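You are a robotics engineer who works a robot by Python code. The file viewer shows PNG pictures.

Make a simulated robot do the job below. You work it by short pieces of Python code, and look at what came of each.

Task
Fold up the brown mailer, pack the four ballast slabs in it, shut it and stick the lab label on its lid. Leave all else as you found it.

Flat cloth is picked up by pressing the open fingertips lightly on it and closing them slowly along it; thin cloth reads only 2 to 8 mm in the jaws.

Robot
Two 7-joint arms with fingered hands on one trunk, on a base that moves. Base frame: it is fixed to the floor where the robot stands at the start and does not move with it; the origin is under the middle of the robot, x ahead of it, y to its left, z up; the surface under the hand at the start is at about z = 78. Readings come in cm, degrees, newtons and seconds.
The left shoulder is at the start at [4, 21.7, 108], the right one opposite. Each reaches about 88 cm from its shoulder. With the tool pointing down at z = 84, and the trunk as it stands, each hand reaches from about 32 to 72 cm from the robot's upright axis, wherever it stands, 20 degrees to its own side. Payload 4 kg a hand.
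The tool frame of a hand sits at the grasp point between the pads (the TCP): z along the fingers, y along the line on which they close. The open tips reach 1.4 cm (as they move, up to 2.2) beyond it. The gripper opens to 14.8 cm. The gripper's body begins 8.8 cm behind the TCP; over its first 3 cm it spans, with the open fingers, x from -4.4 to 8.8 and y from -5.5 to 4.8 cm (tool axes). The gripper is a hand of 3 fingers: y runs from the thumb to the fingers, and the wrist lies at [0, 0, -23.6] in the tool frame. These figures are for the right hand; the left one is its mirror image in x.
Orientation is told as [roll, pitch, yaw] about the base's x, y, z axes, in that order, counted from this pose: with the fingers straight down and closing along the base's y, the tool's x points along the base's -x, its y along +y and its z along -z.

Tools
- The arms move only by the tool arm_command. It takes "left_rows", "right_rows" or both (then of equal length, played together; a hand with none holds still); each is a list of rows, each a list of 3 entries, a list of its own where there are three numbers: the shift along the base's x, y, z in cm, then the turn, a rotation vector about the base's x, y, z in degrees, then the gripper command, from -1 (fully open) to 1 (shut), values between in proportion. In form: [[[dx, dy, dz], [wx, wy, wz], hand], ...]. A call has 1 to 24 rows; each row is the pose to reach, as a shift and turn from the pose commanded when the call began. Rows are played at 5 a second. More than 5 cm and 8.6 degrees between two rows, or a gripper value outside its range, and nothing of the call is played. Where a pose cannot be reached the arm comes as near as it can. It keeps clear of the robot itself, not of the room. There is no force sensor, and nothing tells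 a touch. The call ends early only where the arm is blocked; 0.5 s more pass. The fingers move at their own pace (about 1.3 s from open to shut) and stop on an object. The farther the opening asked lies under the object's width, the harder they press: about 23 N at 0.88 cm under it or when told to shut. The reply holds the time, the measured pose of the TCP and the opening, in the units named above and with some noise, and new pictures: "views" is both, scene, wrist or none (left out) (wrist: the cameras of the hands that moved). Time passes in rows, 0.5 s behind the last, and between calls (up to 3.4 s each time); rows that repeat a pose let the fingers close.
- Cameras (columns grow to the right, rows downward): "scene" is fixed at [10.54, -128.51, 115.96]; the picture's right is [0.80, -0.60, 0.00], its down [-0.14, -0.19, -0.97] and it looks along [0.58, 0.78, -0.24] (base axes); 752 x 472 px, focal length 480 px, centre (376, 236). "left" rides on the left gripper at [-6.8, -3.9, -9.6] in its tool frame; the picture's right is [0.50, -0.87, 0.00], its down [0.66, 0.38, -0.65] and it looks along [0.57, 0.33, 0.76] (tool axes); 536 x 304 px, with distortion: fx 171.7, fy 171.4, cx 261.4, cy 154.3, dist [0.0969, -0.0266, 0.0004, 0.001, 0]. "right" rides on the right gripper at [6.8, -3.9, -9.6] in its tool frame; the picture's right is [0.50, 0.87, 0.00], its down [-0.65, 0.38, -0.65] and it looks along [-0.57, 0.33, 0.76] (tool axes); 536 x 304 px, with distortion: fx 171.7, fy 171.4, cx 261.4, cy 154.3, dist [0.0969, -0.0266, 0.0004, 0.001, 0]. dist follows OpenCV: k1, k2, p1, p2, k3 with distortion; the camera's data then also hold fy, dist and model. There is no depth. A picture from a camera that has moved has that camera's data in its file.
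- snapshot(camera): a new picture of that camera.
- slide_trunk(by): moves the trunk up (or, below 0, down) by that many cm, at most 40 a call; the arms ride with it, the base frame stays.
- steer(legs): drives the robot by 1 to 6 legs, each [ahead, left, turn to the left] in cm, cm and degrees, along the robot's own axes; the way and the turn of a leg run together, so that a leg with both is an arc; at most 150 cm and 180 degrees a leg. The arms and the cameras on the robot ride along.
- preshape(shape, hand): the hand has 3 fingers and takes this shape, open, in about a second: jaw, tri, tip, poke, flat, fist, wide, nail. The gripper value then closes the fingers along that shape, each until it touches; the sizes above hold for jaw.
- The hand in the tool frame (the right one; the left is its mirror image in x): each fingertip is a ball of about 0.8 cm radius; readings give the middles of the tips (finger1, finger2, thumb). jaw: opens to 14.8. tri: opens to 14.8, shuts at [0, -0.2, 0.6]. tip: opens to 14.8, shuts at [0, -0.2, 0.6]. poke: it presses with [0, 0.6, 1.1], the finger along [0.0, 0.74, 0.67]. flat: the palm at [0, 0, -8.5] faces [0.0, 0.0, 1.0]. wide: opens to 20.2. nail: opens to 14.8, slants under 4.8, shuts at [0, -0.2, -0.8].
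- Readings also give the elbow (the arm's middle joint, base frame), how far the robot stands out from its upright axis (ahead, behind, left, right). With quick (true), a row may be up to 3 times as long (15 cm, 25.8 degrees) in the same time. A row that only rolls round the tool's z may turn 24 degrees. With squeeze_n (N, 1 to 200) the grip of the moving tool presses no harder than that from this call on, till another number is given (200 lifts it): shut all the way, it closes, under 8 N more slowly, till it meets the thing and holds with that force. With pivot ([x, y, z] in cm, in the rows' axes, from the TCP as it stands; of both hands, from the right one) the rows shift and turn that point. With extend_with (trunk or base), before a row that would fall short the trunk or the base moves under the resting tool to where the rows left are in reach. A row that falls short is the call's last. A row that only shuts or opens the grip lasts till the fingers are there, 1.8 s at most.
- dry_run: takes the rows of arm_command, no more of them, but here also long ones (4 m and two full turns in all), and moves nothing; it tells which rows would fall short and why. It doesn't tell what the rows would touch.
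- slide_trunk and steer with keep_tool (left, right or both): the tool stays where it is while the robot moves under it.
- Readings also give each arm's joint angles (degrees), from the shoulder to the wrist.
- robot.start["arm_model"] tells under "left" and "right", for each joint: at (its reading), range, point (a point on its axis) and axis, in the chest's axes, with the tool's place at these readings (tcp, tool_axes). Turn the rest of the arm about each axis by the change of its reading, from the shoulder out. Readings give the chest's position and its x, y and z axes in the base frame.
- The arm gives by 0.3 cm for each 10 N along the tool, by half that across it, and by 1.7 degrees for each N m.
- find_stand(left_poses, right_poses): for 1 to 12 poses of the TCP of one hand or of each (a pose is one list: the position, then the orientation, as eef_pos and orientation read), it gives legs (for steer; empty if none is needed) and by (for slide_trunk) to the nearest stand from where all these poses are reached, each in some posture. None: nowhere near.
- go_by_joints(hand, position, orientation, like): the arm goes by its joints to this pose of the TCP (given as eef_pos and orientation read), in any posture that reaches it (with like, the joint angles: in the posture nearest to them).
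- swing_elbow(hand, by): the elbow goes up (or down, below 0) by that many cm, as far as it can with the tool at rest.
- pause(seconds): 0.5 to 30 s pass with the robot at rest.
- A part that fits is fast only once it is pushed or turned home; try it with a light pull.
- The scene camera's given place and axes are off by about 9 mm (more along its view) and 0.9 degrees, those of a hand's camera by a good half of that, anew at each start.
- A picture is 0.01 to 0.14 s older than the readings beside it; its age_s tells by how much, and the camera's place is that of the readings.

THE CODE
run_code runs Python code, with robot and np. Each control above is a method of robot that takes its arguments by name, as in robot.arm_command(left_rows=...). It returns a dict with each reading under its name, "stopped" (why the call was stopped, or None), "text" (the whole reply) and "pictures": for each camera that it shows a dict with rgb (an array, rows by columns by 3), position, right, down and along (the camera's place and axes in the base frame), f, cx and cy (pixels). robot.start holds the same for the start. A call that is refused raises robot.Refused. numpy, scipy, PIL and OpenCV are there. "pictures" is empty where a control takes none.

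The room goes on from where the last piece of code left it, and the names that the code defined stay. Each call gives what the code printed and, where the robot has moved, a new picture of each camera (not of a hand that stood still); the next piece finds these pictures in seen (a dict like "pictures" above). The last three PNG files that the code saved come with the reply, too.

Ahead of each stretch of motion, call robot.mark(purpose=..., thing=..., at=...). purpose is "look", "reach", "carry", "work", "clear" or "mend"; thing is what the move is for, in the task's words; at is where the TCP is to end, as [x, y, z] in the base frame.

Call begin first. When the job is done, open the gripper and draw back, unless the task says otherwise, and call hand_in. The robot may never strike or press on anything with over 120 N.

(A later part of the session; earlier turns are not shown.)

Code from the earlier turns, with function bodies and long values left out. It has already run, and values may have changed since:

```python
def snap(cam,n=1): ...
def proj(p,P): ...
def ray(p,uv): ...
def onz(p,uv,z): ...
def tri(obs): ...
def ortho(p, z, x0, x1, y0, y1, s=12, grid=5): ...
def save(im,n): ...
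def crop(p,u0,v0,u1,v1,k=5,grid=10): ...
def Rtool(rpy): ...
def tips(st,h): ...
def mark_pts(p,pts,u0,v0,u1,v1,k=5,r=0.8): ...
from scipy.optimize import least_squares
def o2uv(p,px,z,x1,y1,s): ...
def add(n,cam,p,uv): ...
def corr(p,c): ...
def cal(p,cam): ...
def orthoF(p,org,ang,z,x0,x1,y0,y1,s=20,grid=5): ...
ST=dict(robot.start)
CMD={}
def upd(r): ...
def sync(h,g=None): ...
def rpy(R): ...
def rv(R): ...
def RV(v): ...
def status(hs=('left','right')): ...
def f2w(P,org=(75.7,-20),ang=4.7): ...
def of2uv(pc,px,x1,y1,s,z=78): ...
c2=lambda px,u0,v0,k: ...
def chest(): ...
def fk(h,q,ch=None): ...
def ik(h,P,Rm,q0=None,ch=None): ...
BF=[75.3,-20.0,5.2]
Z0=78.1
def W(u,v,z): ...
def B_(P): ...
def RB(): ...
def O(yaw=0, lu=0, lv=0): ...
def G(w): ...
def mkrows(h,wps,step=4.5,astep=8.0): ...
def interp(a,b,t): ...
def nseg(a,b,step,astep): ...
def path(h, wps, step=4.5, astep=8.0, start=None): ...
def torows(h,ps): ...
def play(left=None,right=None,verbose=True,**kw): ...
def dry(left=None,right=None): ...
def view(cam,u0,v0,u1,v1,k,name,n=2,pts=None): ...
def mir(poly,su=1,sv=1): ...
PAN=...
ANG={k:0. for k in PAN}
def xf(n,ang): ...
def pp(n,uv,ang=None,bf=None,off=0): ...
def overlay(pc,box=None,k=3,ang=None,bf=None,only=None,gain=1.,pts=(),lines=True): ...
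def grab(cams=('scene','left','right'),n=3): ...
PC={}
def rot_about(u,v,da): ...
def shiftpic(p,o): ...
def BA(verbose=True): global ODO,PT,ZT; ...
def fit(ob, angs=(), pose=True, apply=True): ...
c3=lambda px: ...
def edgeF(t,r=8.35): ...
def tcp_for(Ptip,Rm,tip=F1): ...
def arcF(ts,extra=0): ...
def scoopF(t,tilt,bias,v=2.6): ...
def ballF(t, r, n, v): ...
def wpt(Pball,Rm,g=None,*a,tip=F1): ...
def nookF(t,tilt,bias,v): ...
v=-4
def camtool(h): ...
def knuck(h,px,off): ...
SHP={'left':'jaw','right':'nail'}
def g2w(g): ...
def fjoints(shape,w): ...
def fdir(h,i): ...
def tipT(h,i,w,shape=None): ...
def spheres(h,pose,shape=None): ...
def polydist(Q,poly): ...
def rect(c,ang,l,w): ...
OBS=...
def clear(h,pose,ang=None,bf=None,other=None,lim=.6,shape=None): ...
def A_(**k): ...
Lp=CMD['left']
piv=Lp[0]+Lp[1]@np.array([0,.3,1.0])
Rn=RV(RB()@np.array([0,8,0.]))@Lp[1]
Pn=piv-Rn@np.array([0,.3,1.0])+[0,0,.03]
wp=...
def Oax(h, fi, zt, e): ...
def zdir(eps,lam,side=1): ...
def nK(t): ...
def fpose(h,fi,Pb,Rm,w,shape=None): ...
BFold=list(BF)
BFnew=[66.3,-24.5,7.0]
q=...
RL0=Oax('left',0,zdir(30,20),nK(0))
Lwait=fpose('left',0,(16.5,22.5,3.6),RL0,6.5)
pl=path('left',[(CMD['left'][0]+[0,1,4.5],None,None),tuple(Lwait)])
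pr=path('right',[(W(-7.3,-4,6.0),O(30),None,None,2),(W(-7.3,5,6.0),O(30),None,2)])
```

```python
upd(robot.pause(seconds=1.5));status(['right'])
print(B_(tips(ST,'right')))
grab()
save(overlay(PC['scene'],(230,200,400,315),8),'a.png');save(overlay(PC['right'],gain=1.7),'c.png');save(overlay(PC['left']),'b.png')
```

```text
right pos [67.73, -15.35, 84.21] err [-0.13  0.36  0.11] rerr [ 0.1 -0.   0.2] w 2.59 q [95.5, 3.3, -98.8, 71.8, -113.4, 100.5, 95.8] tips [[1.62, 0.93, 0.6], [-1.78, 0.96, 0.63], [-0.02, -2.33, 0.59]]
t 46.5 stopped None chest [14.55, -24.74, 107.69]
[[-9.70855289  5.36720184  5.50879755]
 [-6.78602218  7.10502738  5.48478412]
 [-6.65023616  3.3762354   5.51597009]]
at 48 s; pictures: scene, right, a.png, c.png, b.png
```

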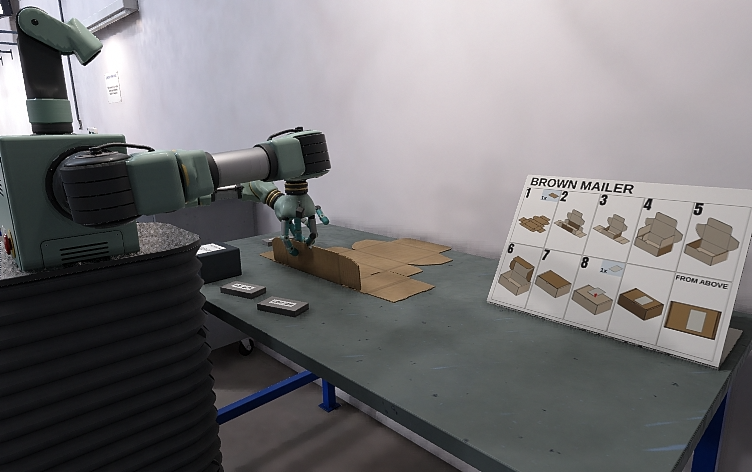

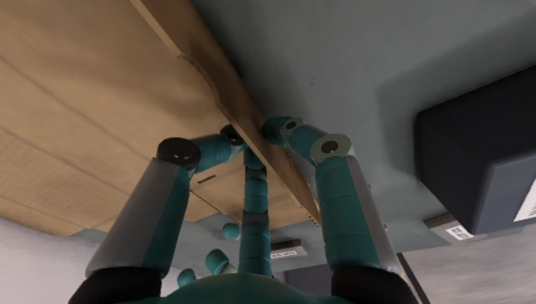

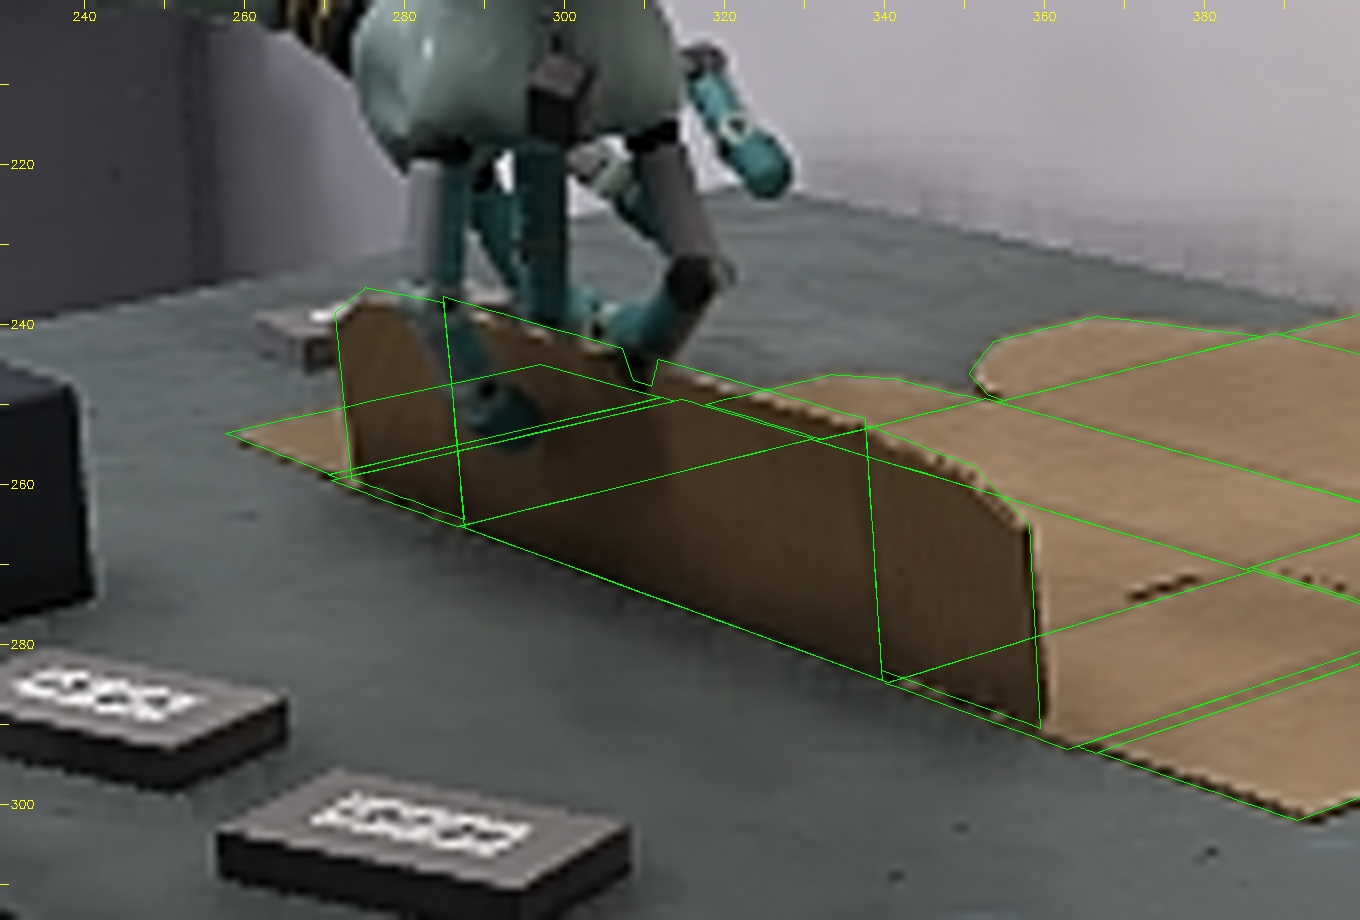

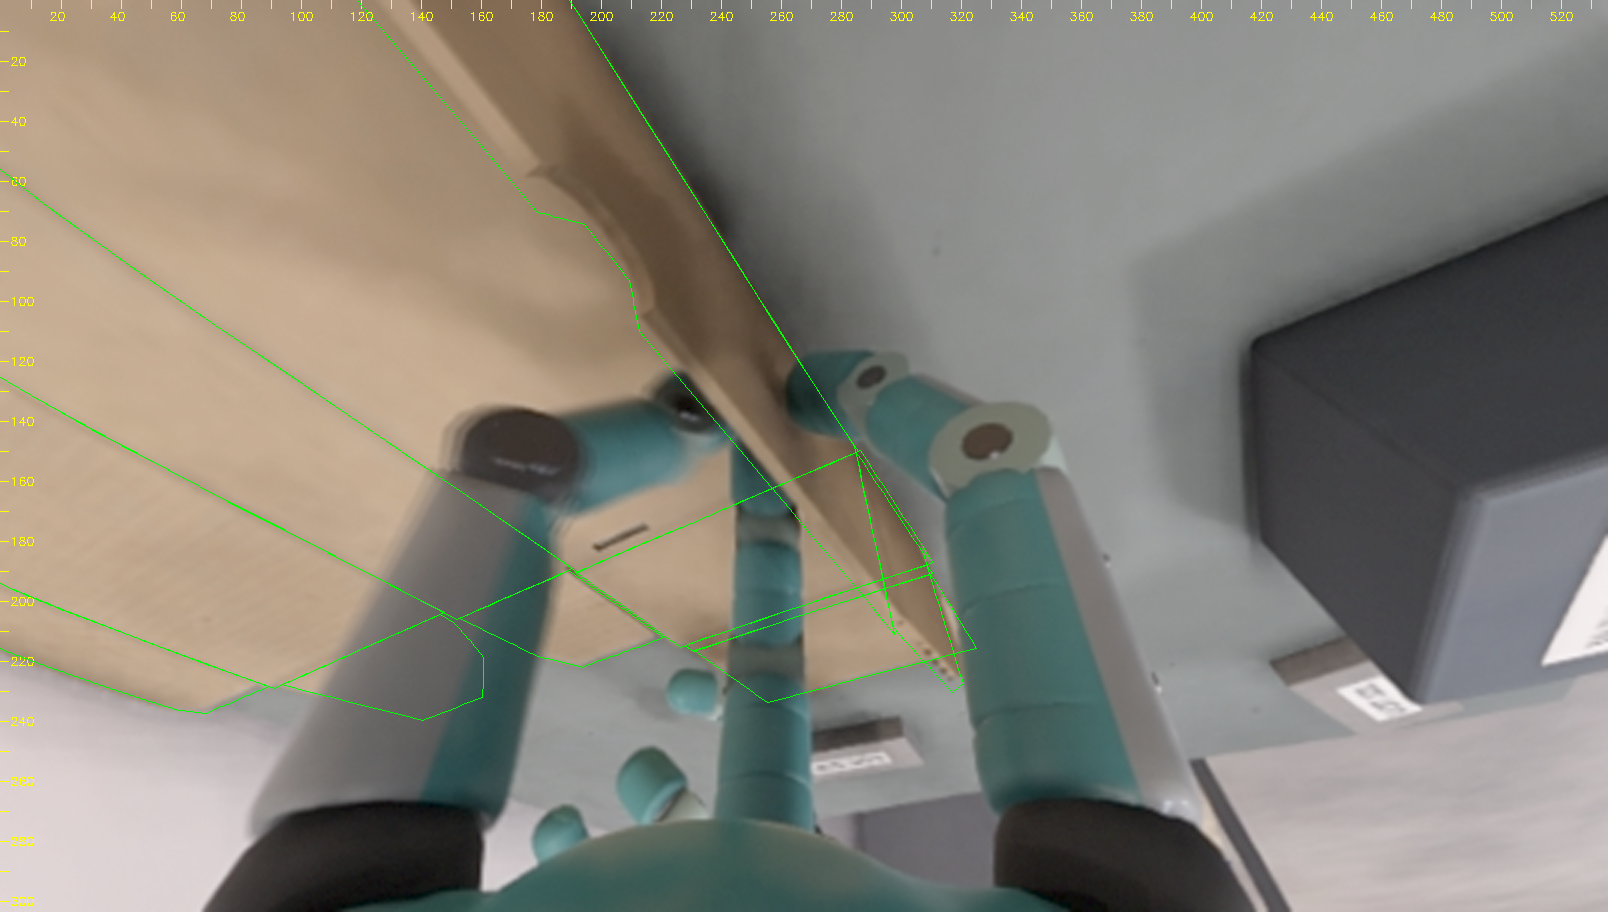

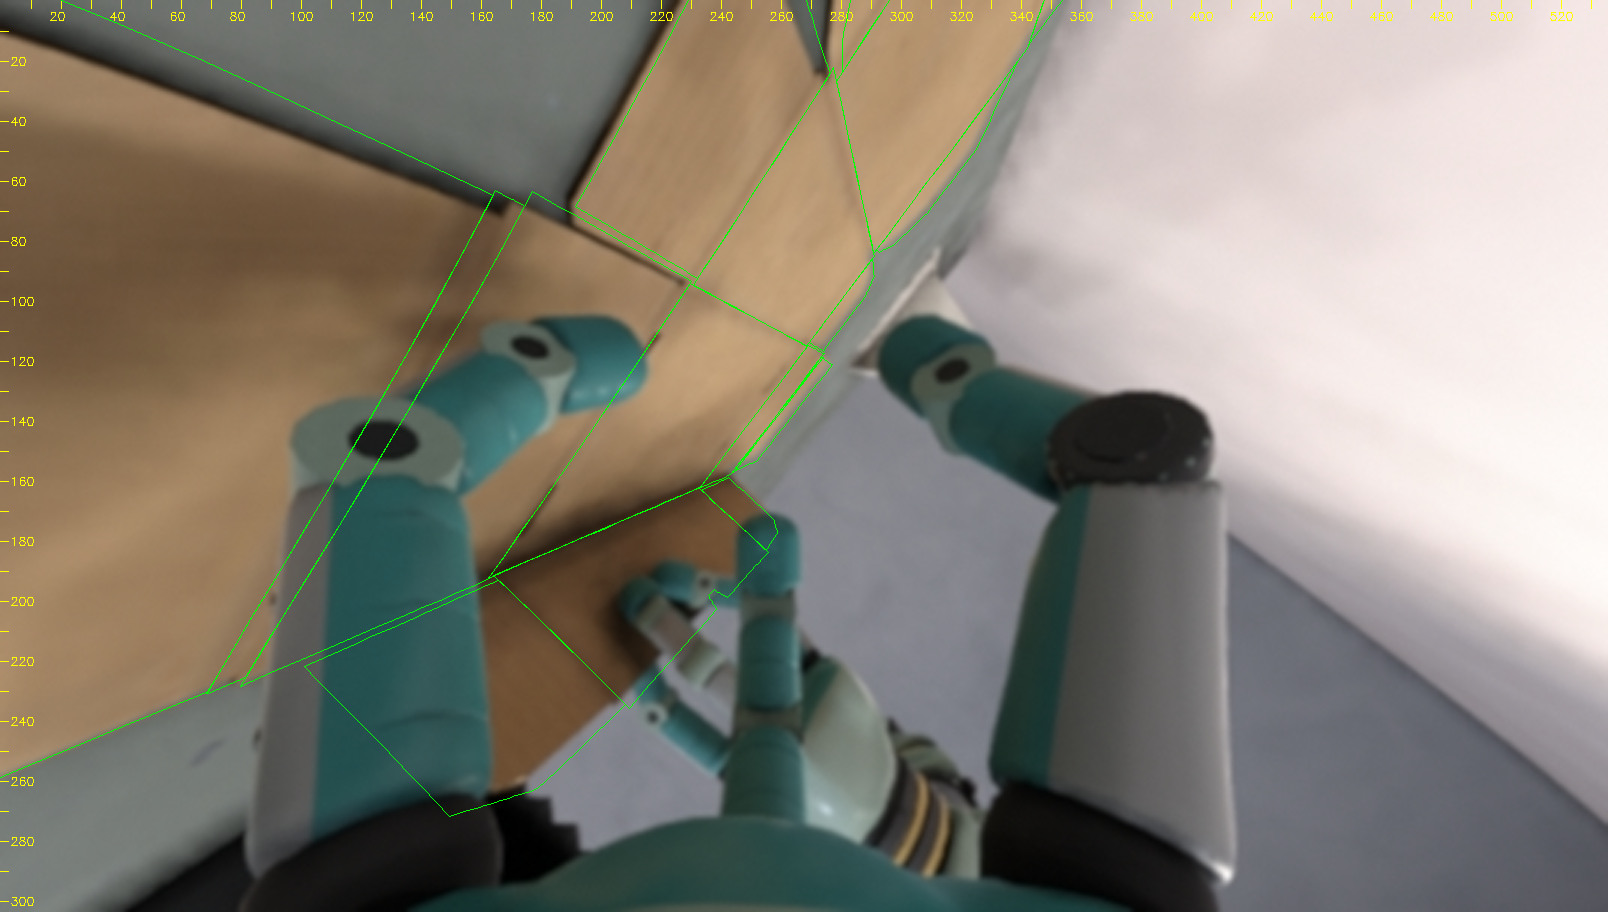

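```python
upd(robot.pause(seconds=0.6));status(['right'])
pb=B_(CMD['right'][0]);Rb=RB().T@CMD['right'][1]
BF[:]=BFnew
def rolled(pb,Rb,a,vp=-11.85,dz=0):
    Rx=RV([a,0,0]);c=np.array([0,vp,0.]);q=c+Rx@(pb-c);return (W(q[0],q[1],q[2]+dz),RB()@Rx@Rb,None)
GRIP=(pb,Rb)
pr=path('right',[rolled(pb,Rb,0)+(2.2,),rolled(pb,Rb,9,dz=.15)+(None,4)])
robot.mark(purpose='work',thing='brown mailer',at=list(pr[-1][0]))
play(None,pr)
grab()
ROLL=[0.,-11.85]
def pp(n,uv,ang=None,bf=None,off=0):
    ang=ang or ANG;bf=bf or BF;Rr,t=xf(n,ang);uv=np.atleast_2d(np.array(uv,float))
    P=np.c_[uv,np.full(len(uv),off)]@Rr.T+t+np.array([0,0,.12])
    c=np.array([0,ROLL[1],0.]);P=(P-c)@RV([ROLL[0],0,0]).T+c
    return f2w(P+np.array([0,0,Z0]),bf[:2],bf[2])
ROLL[0]=9
for k in ['oR','flR','eKR']: ANG[k]=9
save(overlay(PC['scene'],(200,200,440,325),6),'a.png');save(overlay(PC['left']),'b.png')
```

```text
right pos [67.76, -15.36, 84.2] err [-0.1   0.35  0.1 ] rerr [ 0.1 -0.2  0. ] w 0.18 q [95.5, 3.3, -98.7, 71.9, -113.5, 100.4, 96.0] tips [[1.06, 0.46, 0.57], [-0.44, 0.27, 0.64], [0.02, -0.53, 0.51]]
t 48.2 stopped None chest [14.56, -24.75, 107.69]
right pos [57.81, -21.46, 87.0] err [-0.33  0.16  0.19] rerr [-0.1  0.1 -0.2] w 0.17 q [94.4, 22.0, -90.4, 108.8, -114.9, 97.0, 116.5] tips [[0.94, 0.4, 0.53], [-0.4, 0.29, 0.59], [0.02, -0.53, 0.51]]
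t 50.6 stopped None chest [14.48, -24.67, 107.67]
at 51 s; pictures: scene, right, a.png, b.png
```

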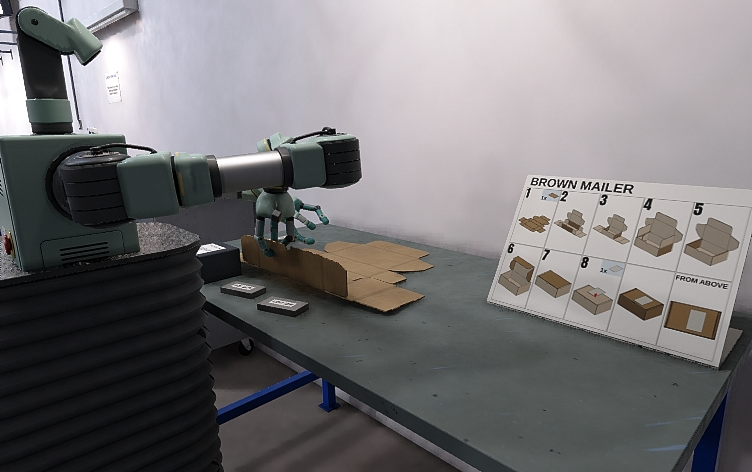

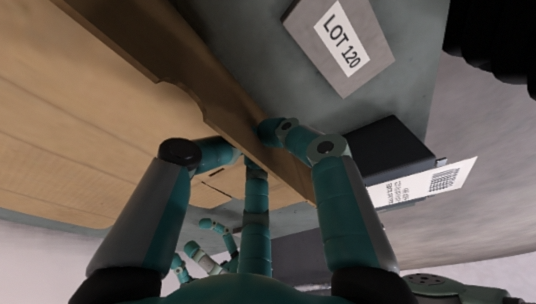

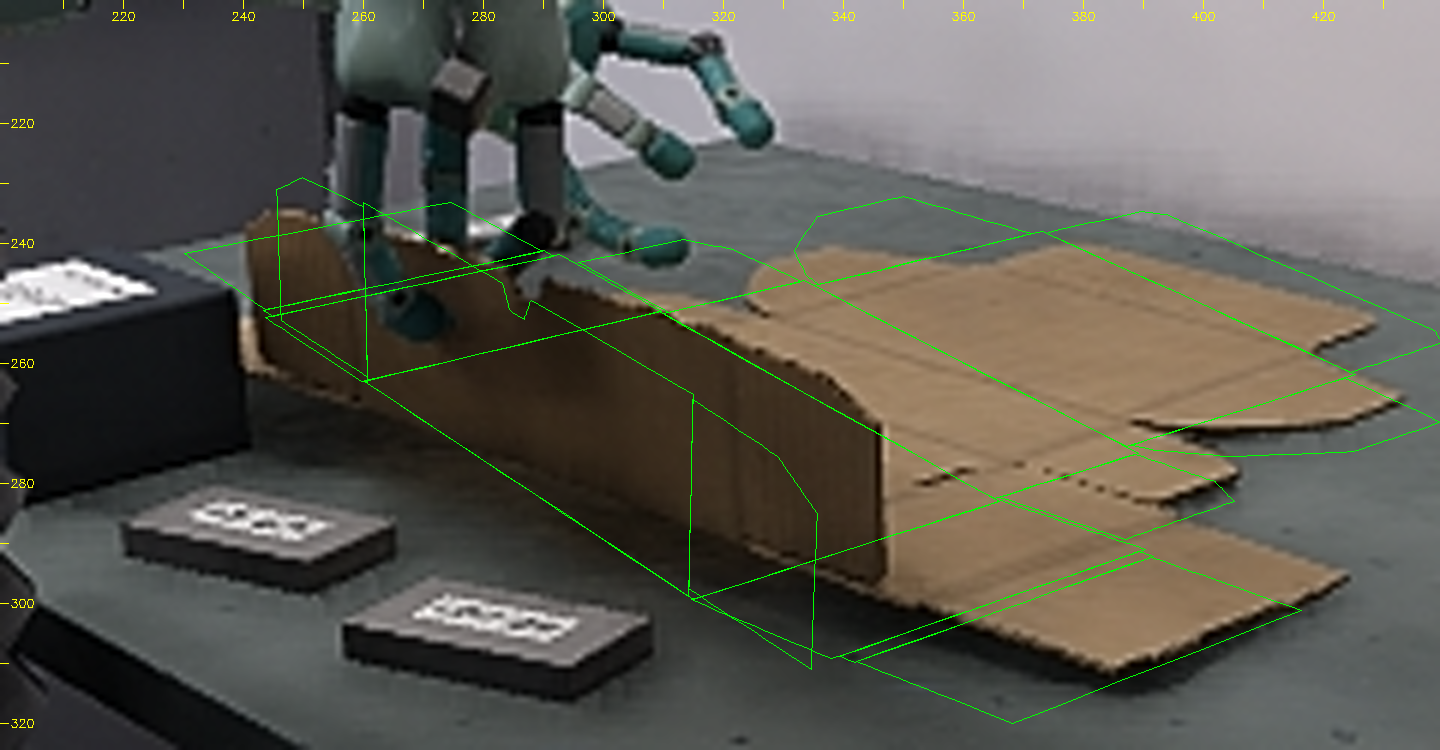

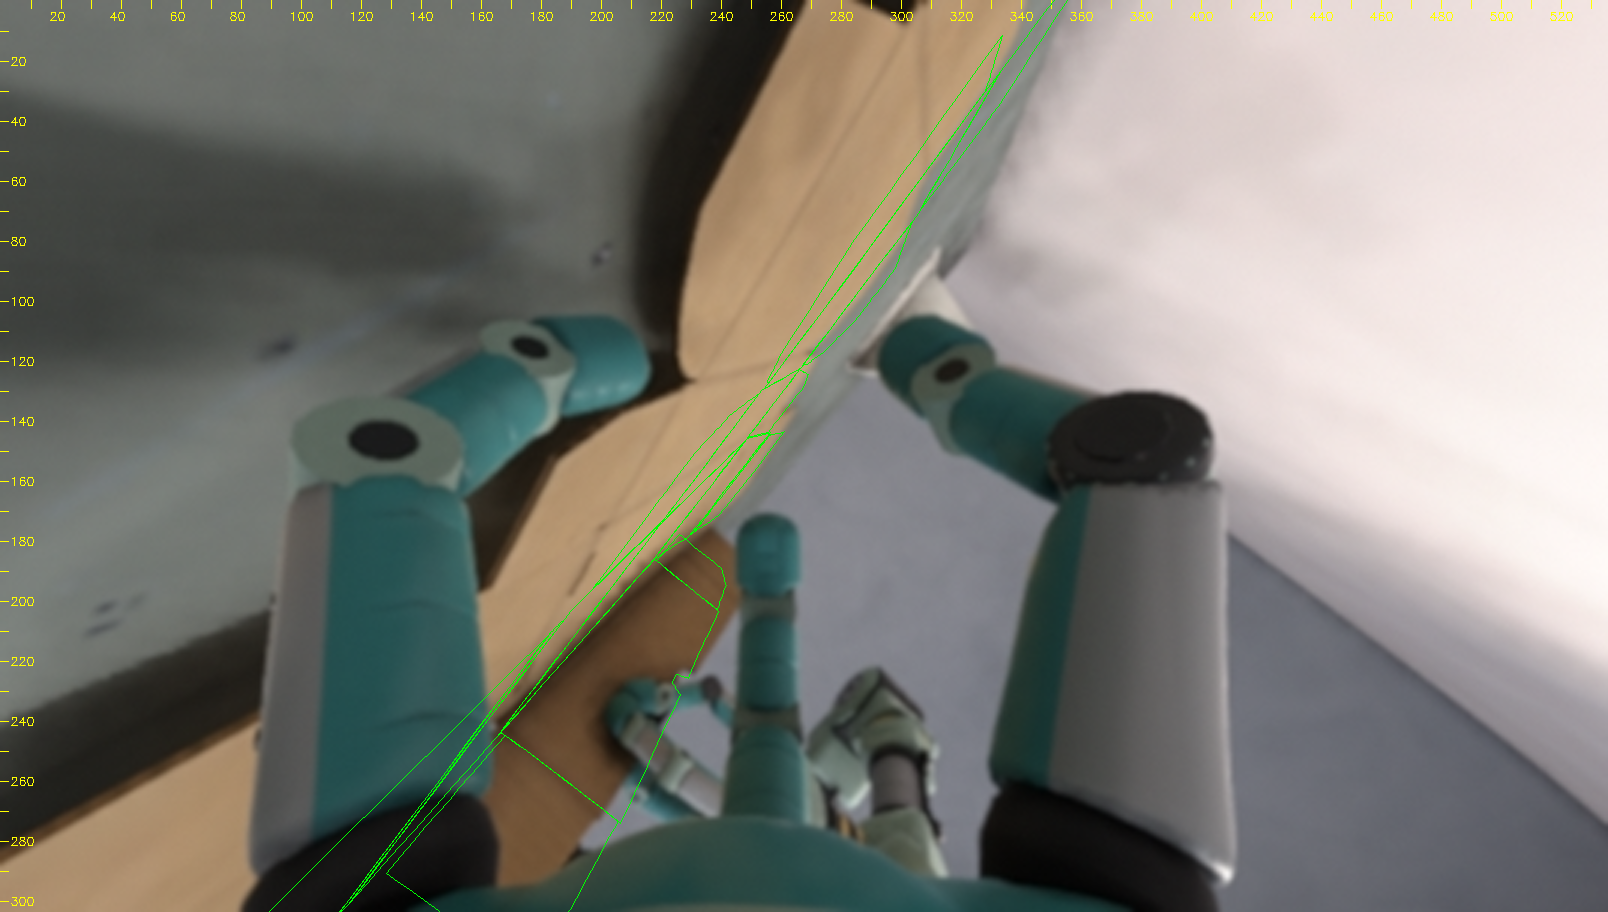

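```python
TILT=[0.,0.,0.] # roll (left up), pitch (front up), z of floor centre
def pp(n,uv,ang=None,bf=None,off=0,tilt=None):
    ang=ang or ANG;bf=bf or BF;tl=TILT if tilt is None else tilt;Rr,t=xf(n,ang);uv=np.atleast_2d(np.array(uv,float))
    P=np.c_[uv,np.full(len(uv),off)]@Rr.T+t
    P=P@(RV([0,tl[1],0])@RV([tl[0],0,0])).T
    return f2w(P+np.array([0,0,Z0+.12+tl[2]]),bf[:2],bf[2])
def fit(ob,angs=(),pose=True,apply=True,tilt=False,extra=None):
    def un(x):
        bf=list(x[:3]) if pose else BF;a=dict(ANG);a.update(dict(zip(angs,x[6:])));return bf,a,(list(x[3:6]) if tilt else TILT)
    x0=np.array(list(BF)+list(TILT)+[ANG[k] for k in angs],float)
    def f(x):
        bf,a,tl=un(x)
        return np.concatenate([proj(PC[c],pp(n,uv0,a,bf,tilt=tl)[0])-uv for n,uv0,c,uv in ob]+[(x[:6]-x0[:6])*.03,(x[6:]-x0[6:])*.01]+([extra(bf,a,tl)] if extra else []))
    so=least_squares(f,x0,loss='soft_l1',f_scale=2)
    bf,a,tl=un(so.x);print(np.round(bf,2),np.round(tl,2),{k:round(float(a[k]),1) for k in angs},np.round(np.linalg.norm(so.fun[:2*len(ob)].reshape(-1,2),axis=1),1))
    if apply: BF[:]=[float(b) for b in bf];ANG.update({k:float(v) for k,v in a.items()});TILT[:]=[float(t) for t in tl]
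for k in ['oR','flR','eKR']: ANG[k]=0
sc=lambda px:c2(px,200,200,6)
ob=[('iR',(-7.2,-28.95),'scene',sc((1113,671))),('iR',(7.2,-28.95),'scene',sc((1350,574))),('eFR',(-8.05,-18.9),'scene',sc((886,587))),('eFR',(-14.3,-18.9),'scene',sc((884,426))),('eFL',(-14.3,18.9),'scene',sc((246,222))),('eFL',(-8.05,18.9),'scene',sc((260,363))),
('eKR',(14.3,-18.9),'scene',sc((1240,469))),('flR',(28.2,-18.4),'scene',sc((1405,397))),('tuck',(38,-10.4),'scene',sc((1378,322))),('lid',(16.2,-11),'scene',sc((1130,421))),('base',(7.95,-11.6),'scene',sc((1020,465))),
('lid',(16.2,11),'left',c3((697,380))),('eKL',(14.3,18.9),'left',c3((555,456))),('eKL',(8.05,18.9),'left',c3((490,588))),('flL',(22.3,18.3),'left',c3((702,207))),('eFR',(-14.3,-18.9),'left',c3((745,570))),('eFR',(-8.05,-18.9),'left',c3((716,527)))]
def touch(bf,a,tl): return np.array([(pp('tuck',[(38.9,-9),(38.9,9)],a,bf,tilt=tl)[:,2].min()-Z0-.12)*5,(a['K']-a['lid'])*.3,(a['oR']-a['oL'])*.3])
TILT[:]=[1,3,2];BF[2]=14
fit(ob,['F','K','lid','oR','oL'],tilt=True,extra=touch)
for n,uv in [('base',(-7.75,0)),('K',(7.75,11)),('lid',(16.1,11)),('lid',(19.3,11)),('flL',(19.3,16)),('lid',(31,11)),('iL',(0,29)),('iR',(0,-29))]: print(n,uv,np.round(pp(n,uv)[0]-[0,0,Z0+.12],2))
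save(overlay(PC['scene'],(200,200,440,325),6),'a.png');save(overlay(PC['left']),'b.png');save(overlay(PC['right'],gain=1.5),'c.png')
```

```text
[ 66.75 -24.56  14.41] [2.88 3.83 1.92] {'F': 82.7, 'K': 1.2, 'lid': 1.3, 'oR': -0.2, 'oL': -0.2} [0.5 0.4 0.3 0.5 1.4 0.9 0.8 1.3 0.8 1.1 1.2 1.8 2.3 2.2 0.9 3.3 0.9]
base (-7.75, 0) [ 59.26 -26.48   2.44]
K (7.75, 11) [ 71.54 -11.99   1.95]
lid (16.1, 11) [79.63 -9.92  1.58]
lid (19.3, 11) [82.73 -9.13  1.5 ]
flL (19.3, 16) [81.5  -4.29  1.75]
lid (31, 11) [94.06 -6.24  1.24]
iL (0, 29) [59.63  3.52  3.31]
iR (0, -29) [ 73.86 -52.63   0.41]
at 51 s; pictures: a.png, b.png, c.png
```

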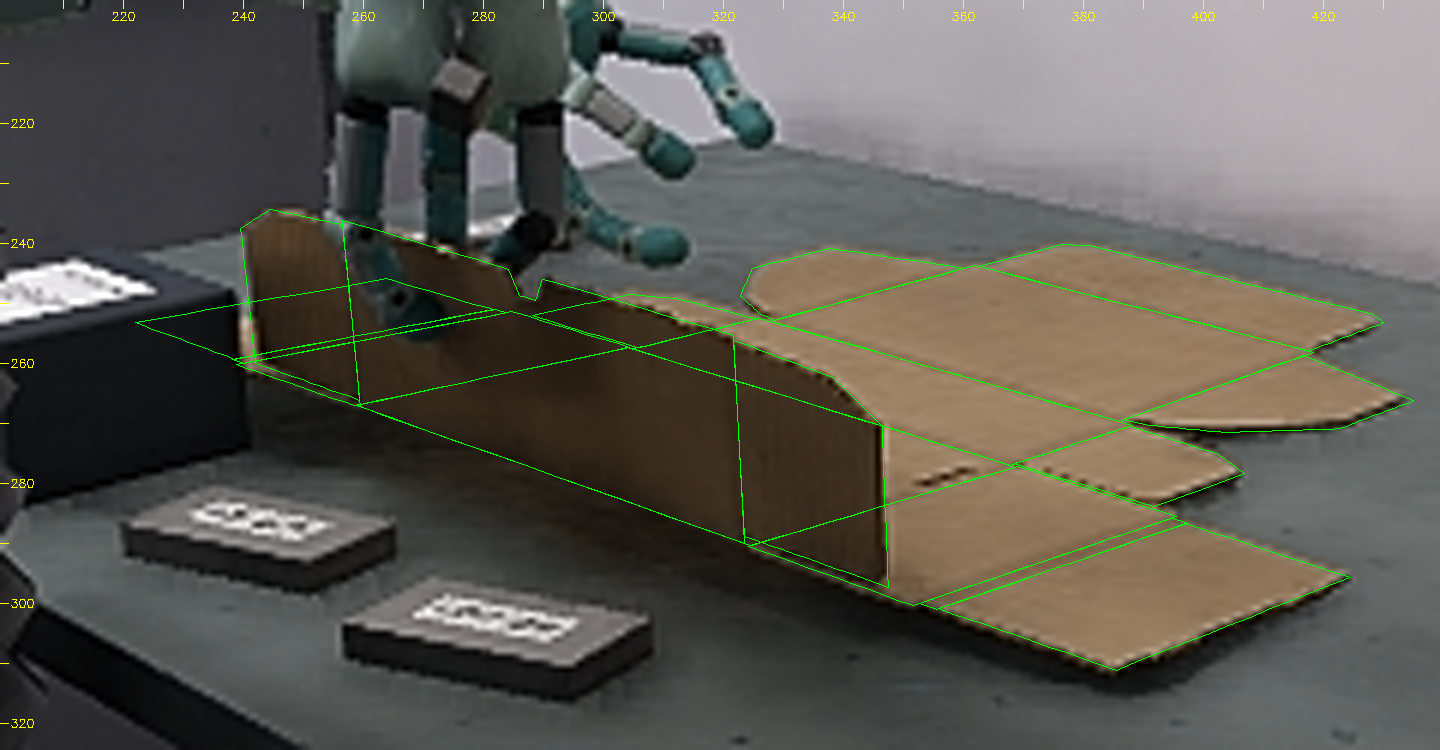

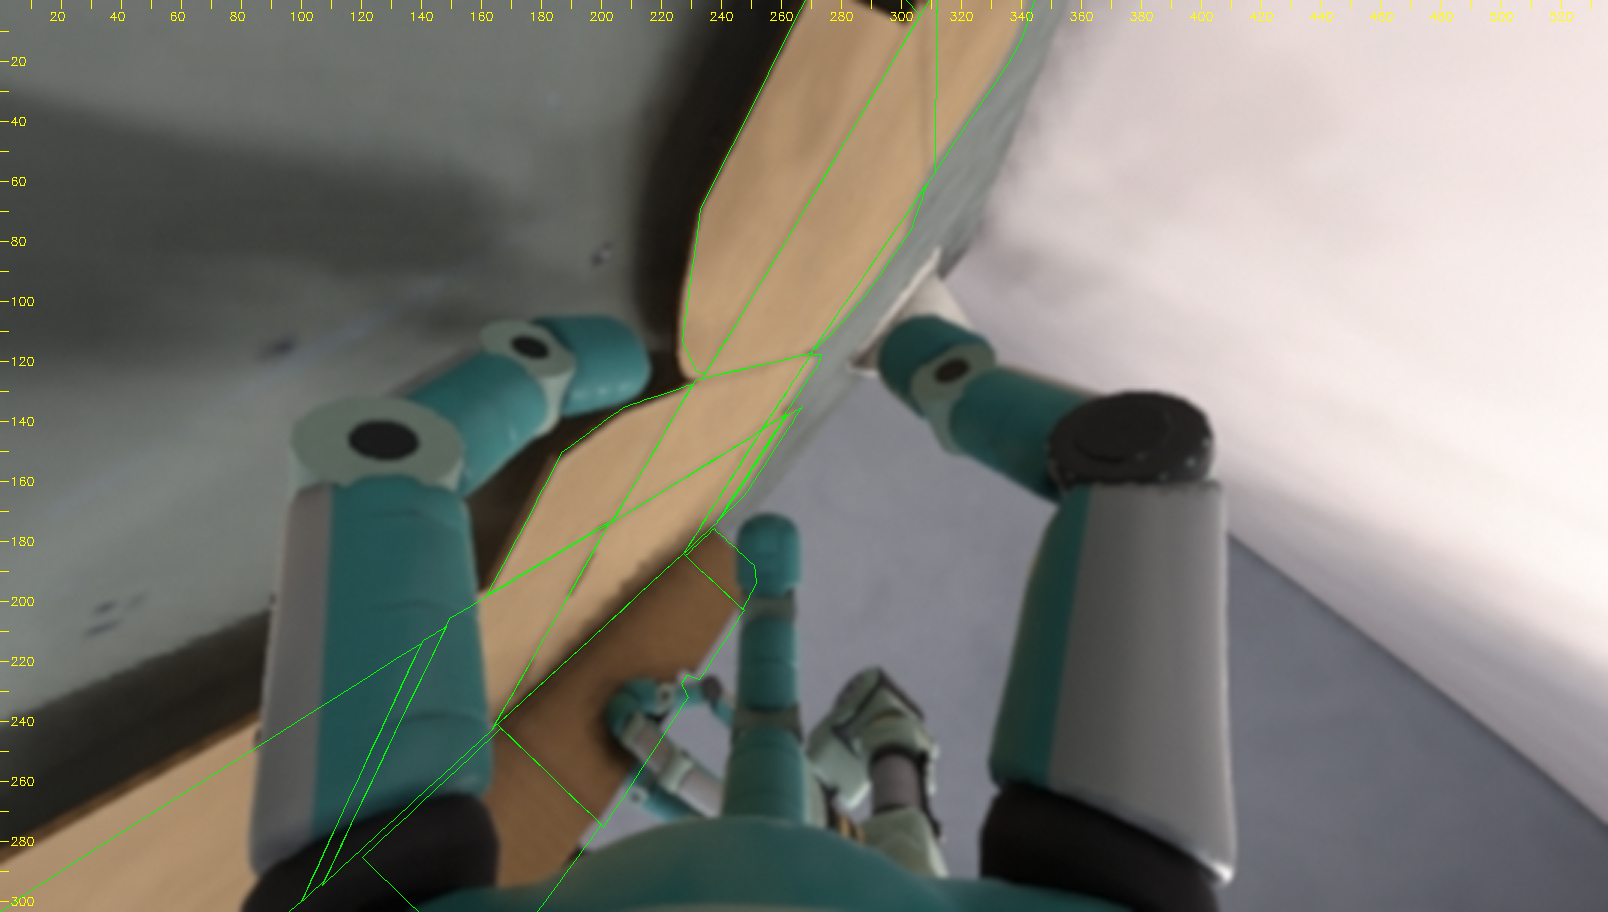

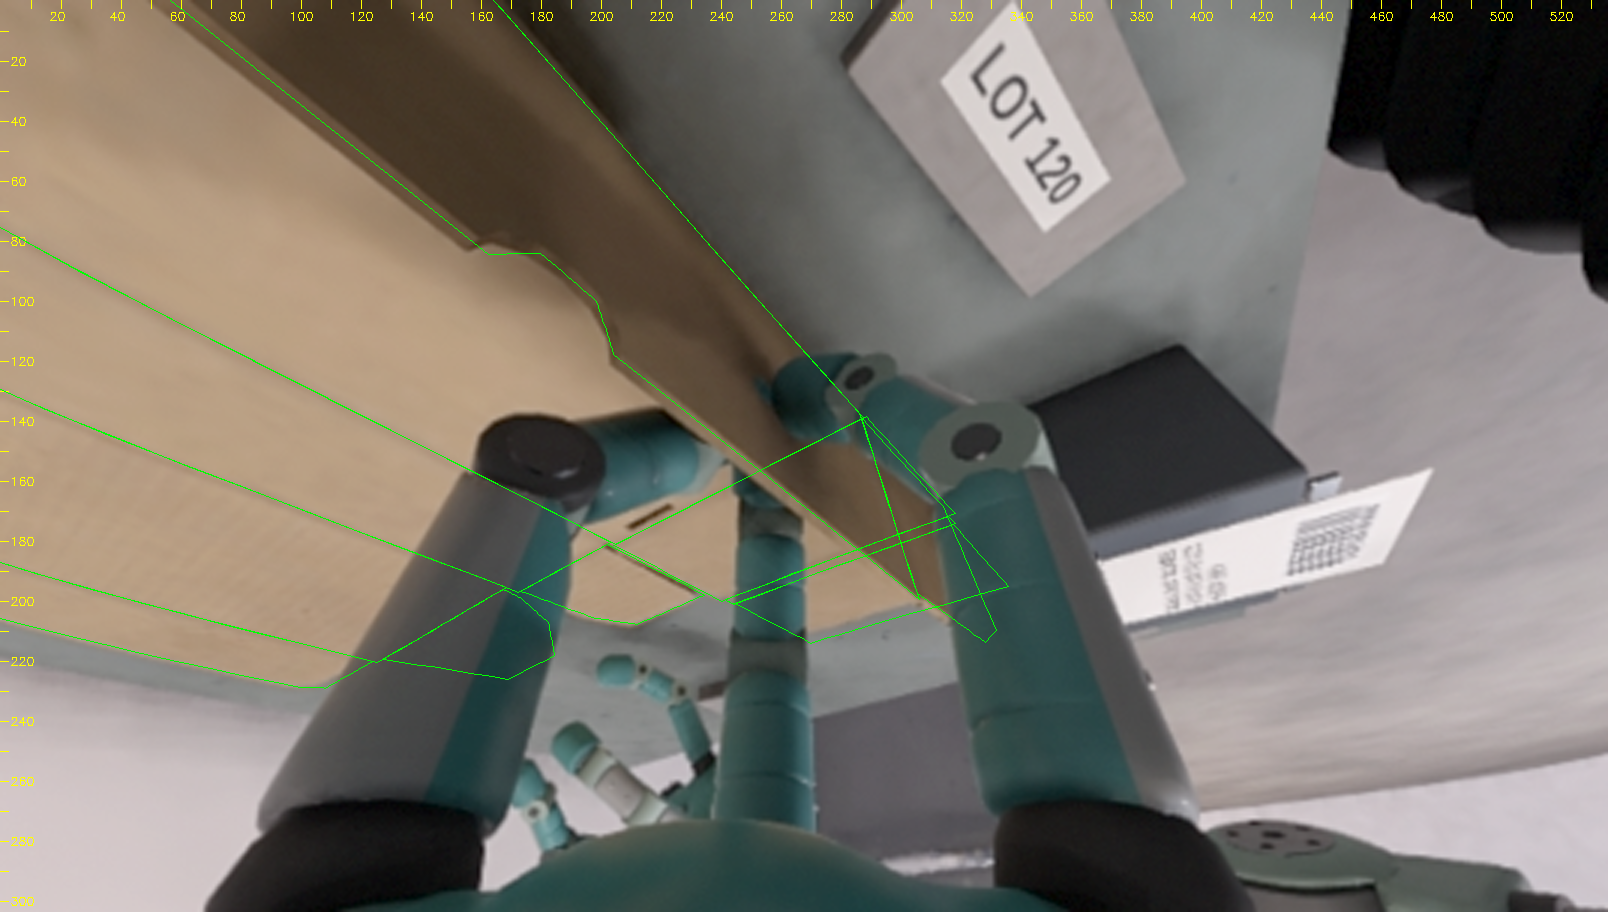

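```python
def clear(h,pose,ang=None,bf=None,other=None,lim=.6,shape=None,tilt=None):
    ang=ang or ANG;bf=bf or BF;tl=TILT if tilt is None else tilt;nm,C_,r_=spheres(h,pose,shape);a=np.radians(bf[2])
    Cb=np.c_[(C_[:,0]-bf[0])*np.cos(a)+(C_[:,1]-bf[1])*np.sin(a),-(C_[:,0]-bf[0])*np.sin(a)+(C_[:,1]-bf[1])*np.cos(a),C_[:,2]-Z0-.12-tl[2]]
    Cb=Cb@(RV([0,tl[1],0])@RV([tl[0],0,0]))
    res={}
    def put(n,d):
        for i in np.where(d<lim)[0]: res[nm[i]+'/'+n]=min(res.get(nm[i]+'/'+n,9),round(float(d[i]),1))
    for n in PAN:
        Rr,t=xf(n,ang);put(n,polydist((Cb-t)@Rr,PAN[n][3])-r_-.12)
    put('table',C_[:,2]-Z0-r_)
    for n,(poly,zt) in OBS.items(): put(n,polydist(np.c_[C_[:,:2],np.maximum(C_[:,2]-zt,0)],poly)-r_)
    if other is not None:
        h2='left' if h=='right' else 'right';_,C2_,r2=spheres(h2,other)
        put('otherhand',(np.linalg.norm(C_[:,None]-C2_[None],axis=-1)-r2[None]).min(1)-r_-1.0)
    return res
bfN=[67.6,-20.8,9.]
sv=list(BF);BF[:]=bfN
Lw=fpose('left',0,(17.8,21.5,1.9),Oax('left',0,zdir(30,12),nK(0)),7)
print(clear('left',Lw,tilt=[5,7,4.8]),ik('left',Lw[0],Lw[1]))
Lin=fpose('left',0,(19,10.5,1.9),Oax('left',0,zdir(30,12),nK(0)),7)
print(clear('left',Lin,tilt=[5,7,4.8]),ik('left',Lin[0],Lin[1]))
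BF[:]=sv
Rr_=CMD['right']
pr=path('right',[(Rr_[0]+[1.2,1.5,.5],None,None),(Rr_[0]+[1.3,4.4,3.9],RV([3,0,0])@Rr_[1],None,1.3)])
pl=path('left',[(Lw[0],Lw[1],Lw[2],None,4)])
robot.mark(purpose='work',thing='brown mailer',at=list(pr[-1][0]))
play(pl,pr)
grab();BF[:]=bfN;TILT[:]=[5,7,4.8]
save(overlay(PC['scene'],(200,190,440,325),6),'a.png');save(overlay(PC['left']),'b.png');save(overlay(PC['right'],gain=1.5),'c.png')
```

```text
{} (array([ 77. ,  19.8, -66.5,  11.5, -79.7,  96.4, -63.6]), 0.2)
{'f1prox/flL': 0.0, 'f1mid/flL': 0.3} (array([ 77. ,  10.5, -65.1,  12.9, -78.7,  85.6, -53.4]), 0.06)
left pos [82.56, 2.09, 83.82] err [ 0.16  0.39 -0.2 ] rerr [ 0.1 -0.2 -0. ] w 6.9 q [76.8, 21.5, -66.1, 14.4, -79.9, 96.3, -62.5] tips [[-3.78, 2.09, 0.61], [3.64, 2.13, 0.58], [0.07, -4.26, 0.62]]
right pos [58.94, -16.88, 90.64] err [-0.5   0.34 -0.07] rerr [-0.  -0.  -0.3] w 0.17 q [96.9, 16.4, -87.1, 101.2, -112.0, 97.8, 114.5] tips [[0.96, 0.46, 0.46], [-0.37, 0.2, 0.58], [0.02, -0.53, 0.51]]
t 52.6 stopped None chest [14.58, -24.71, 107.54]
at 53 s; pictures: scene, right, left, a.png, b.png, c.png
```

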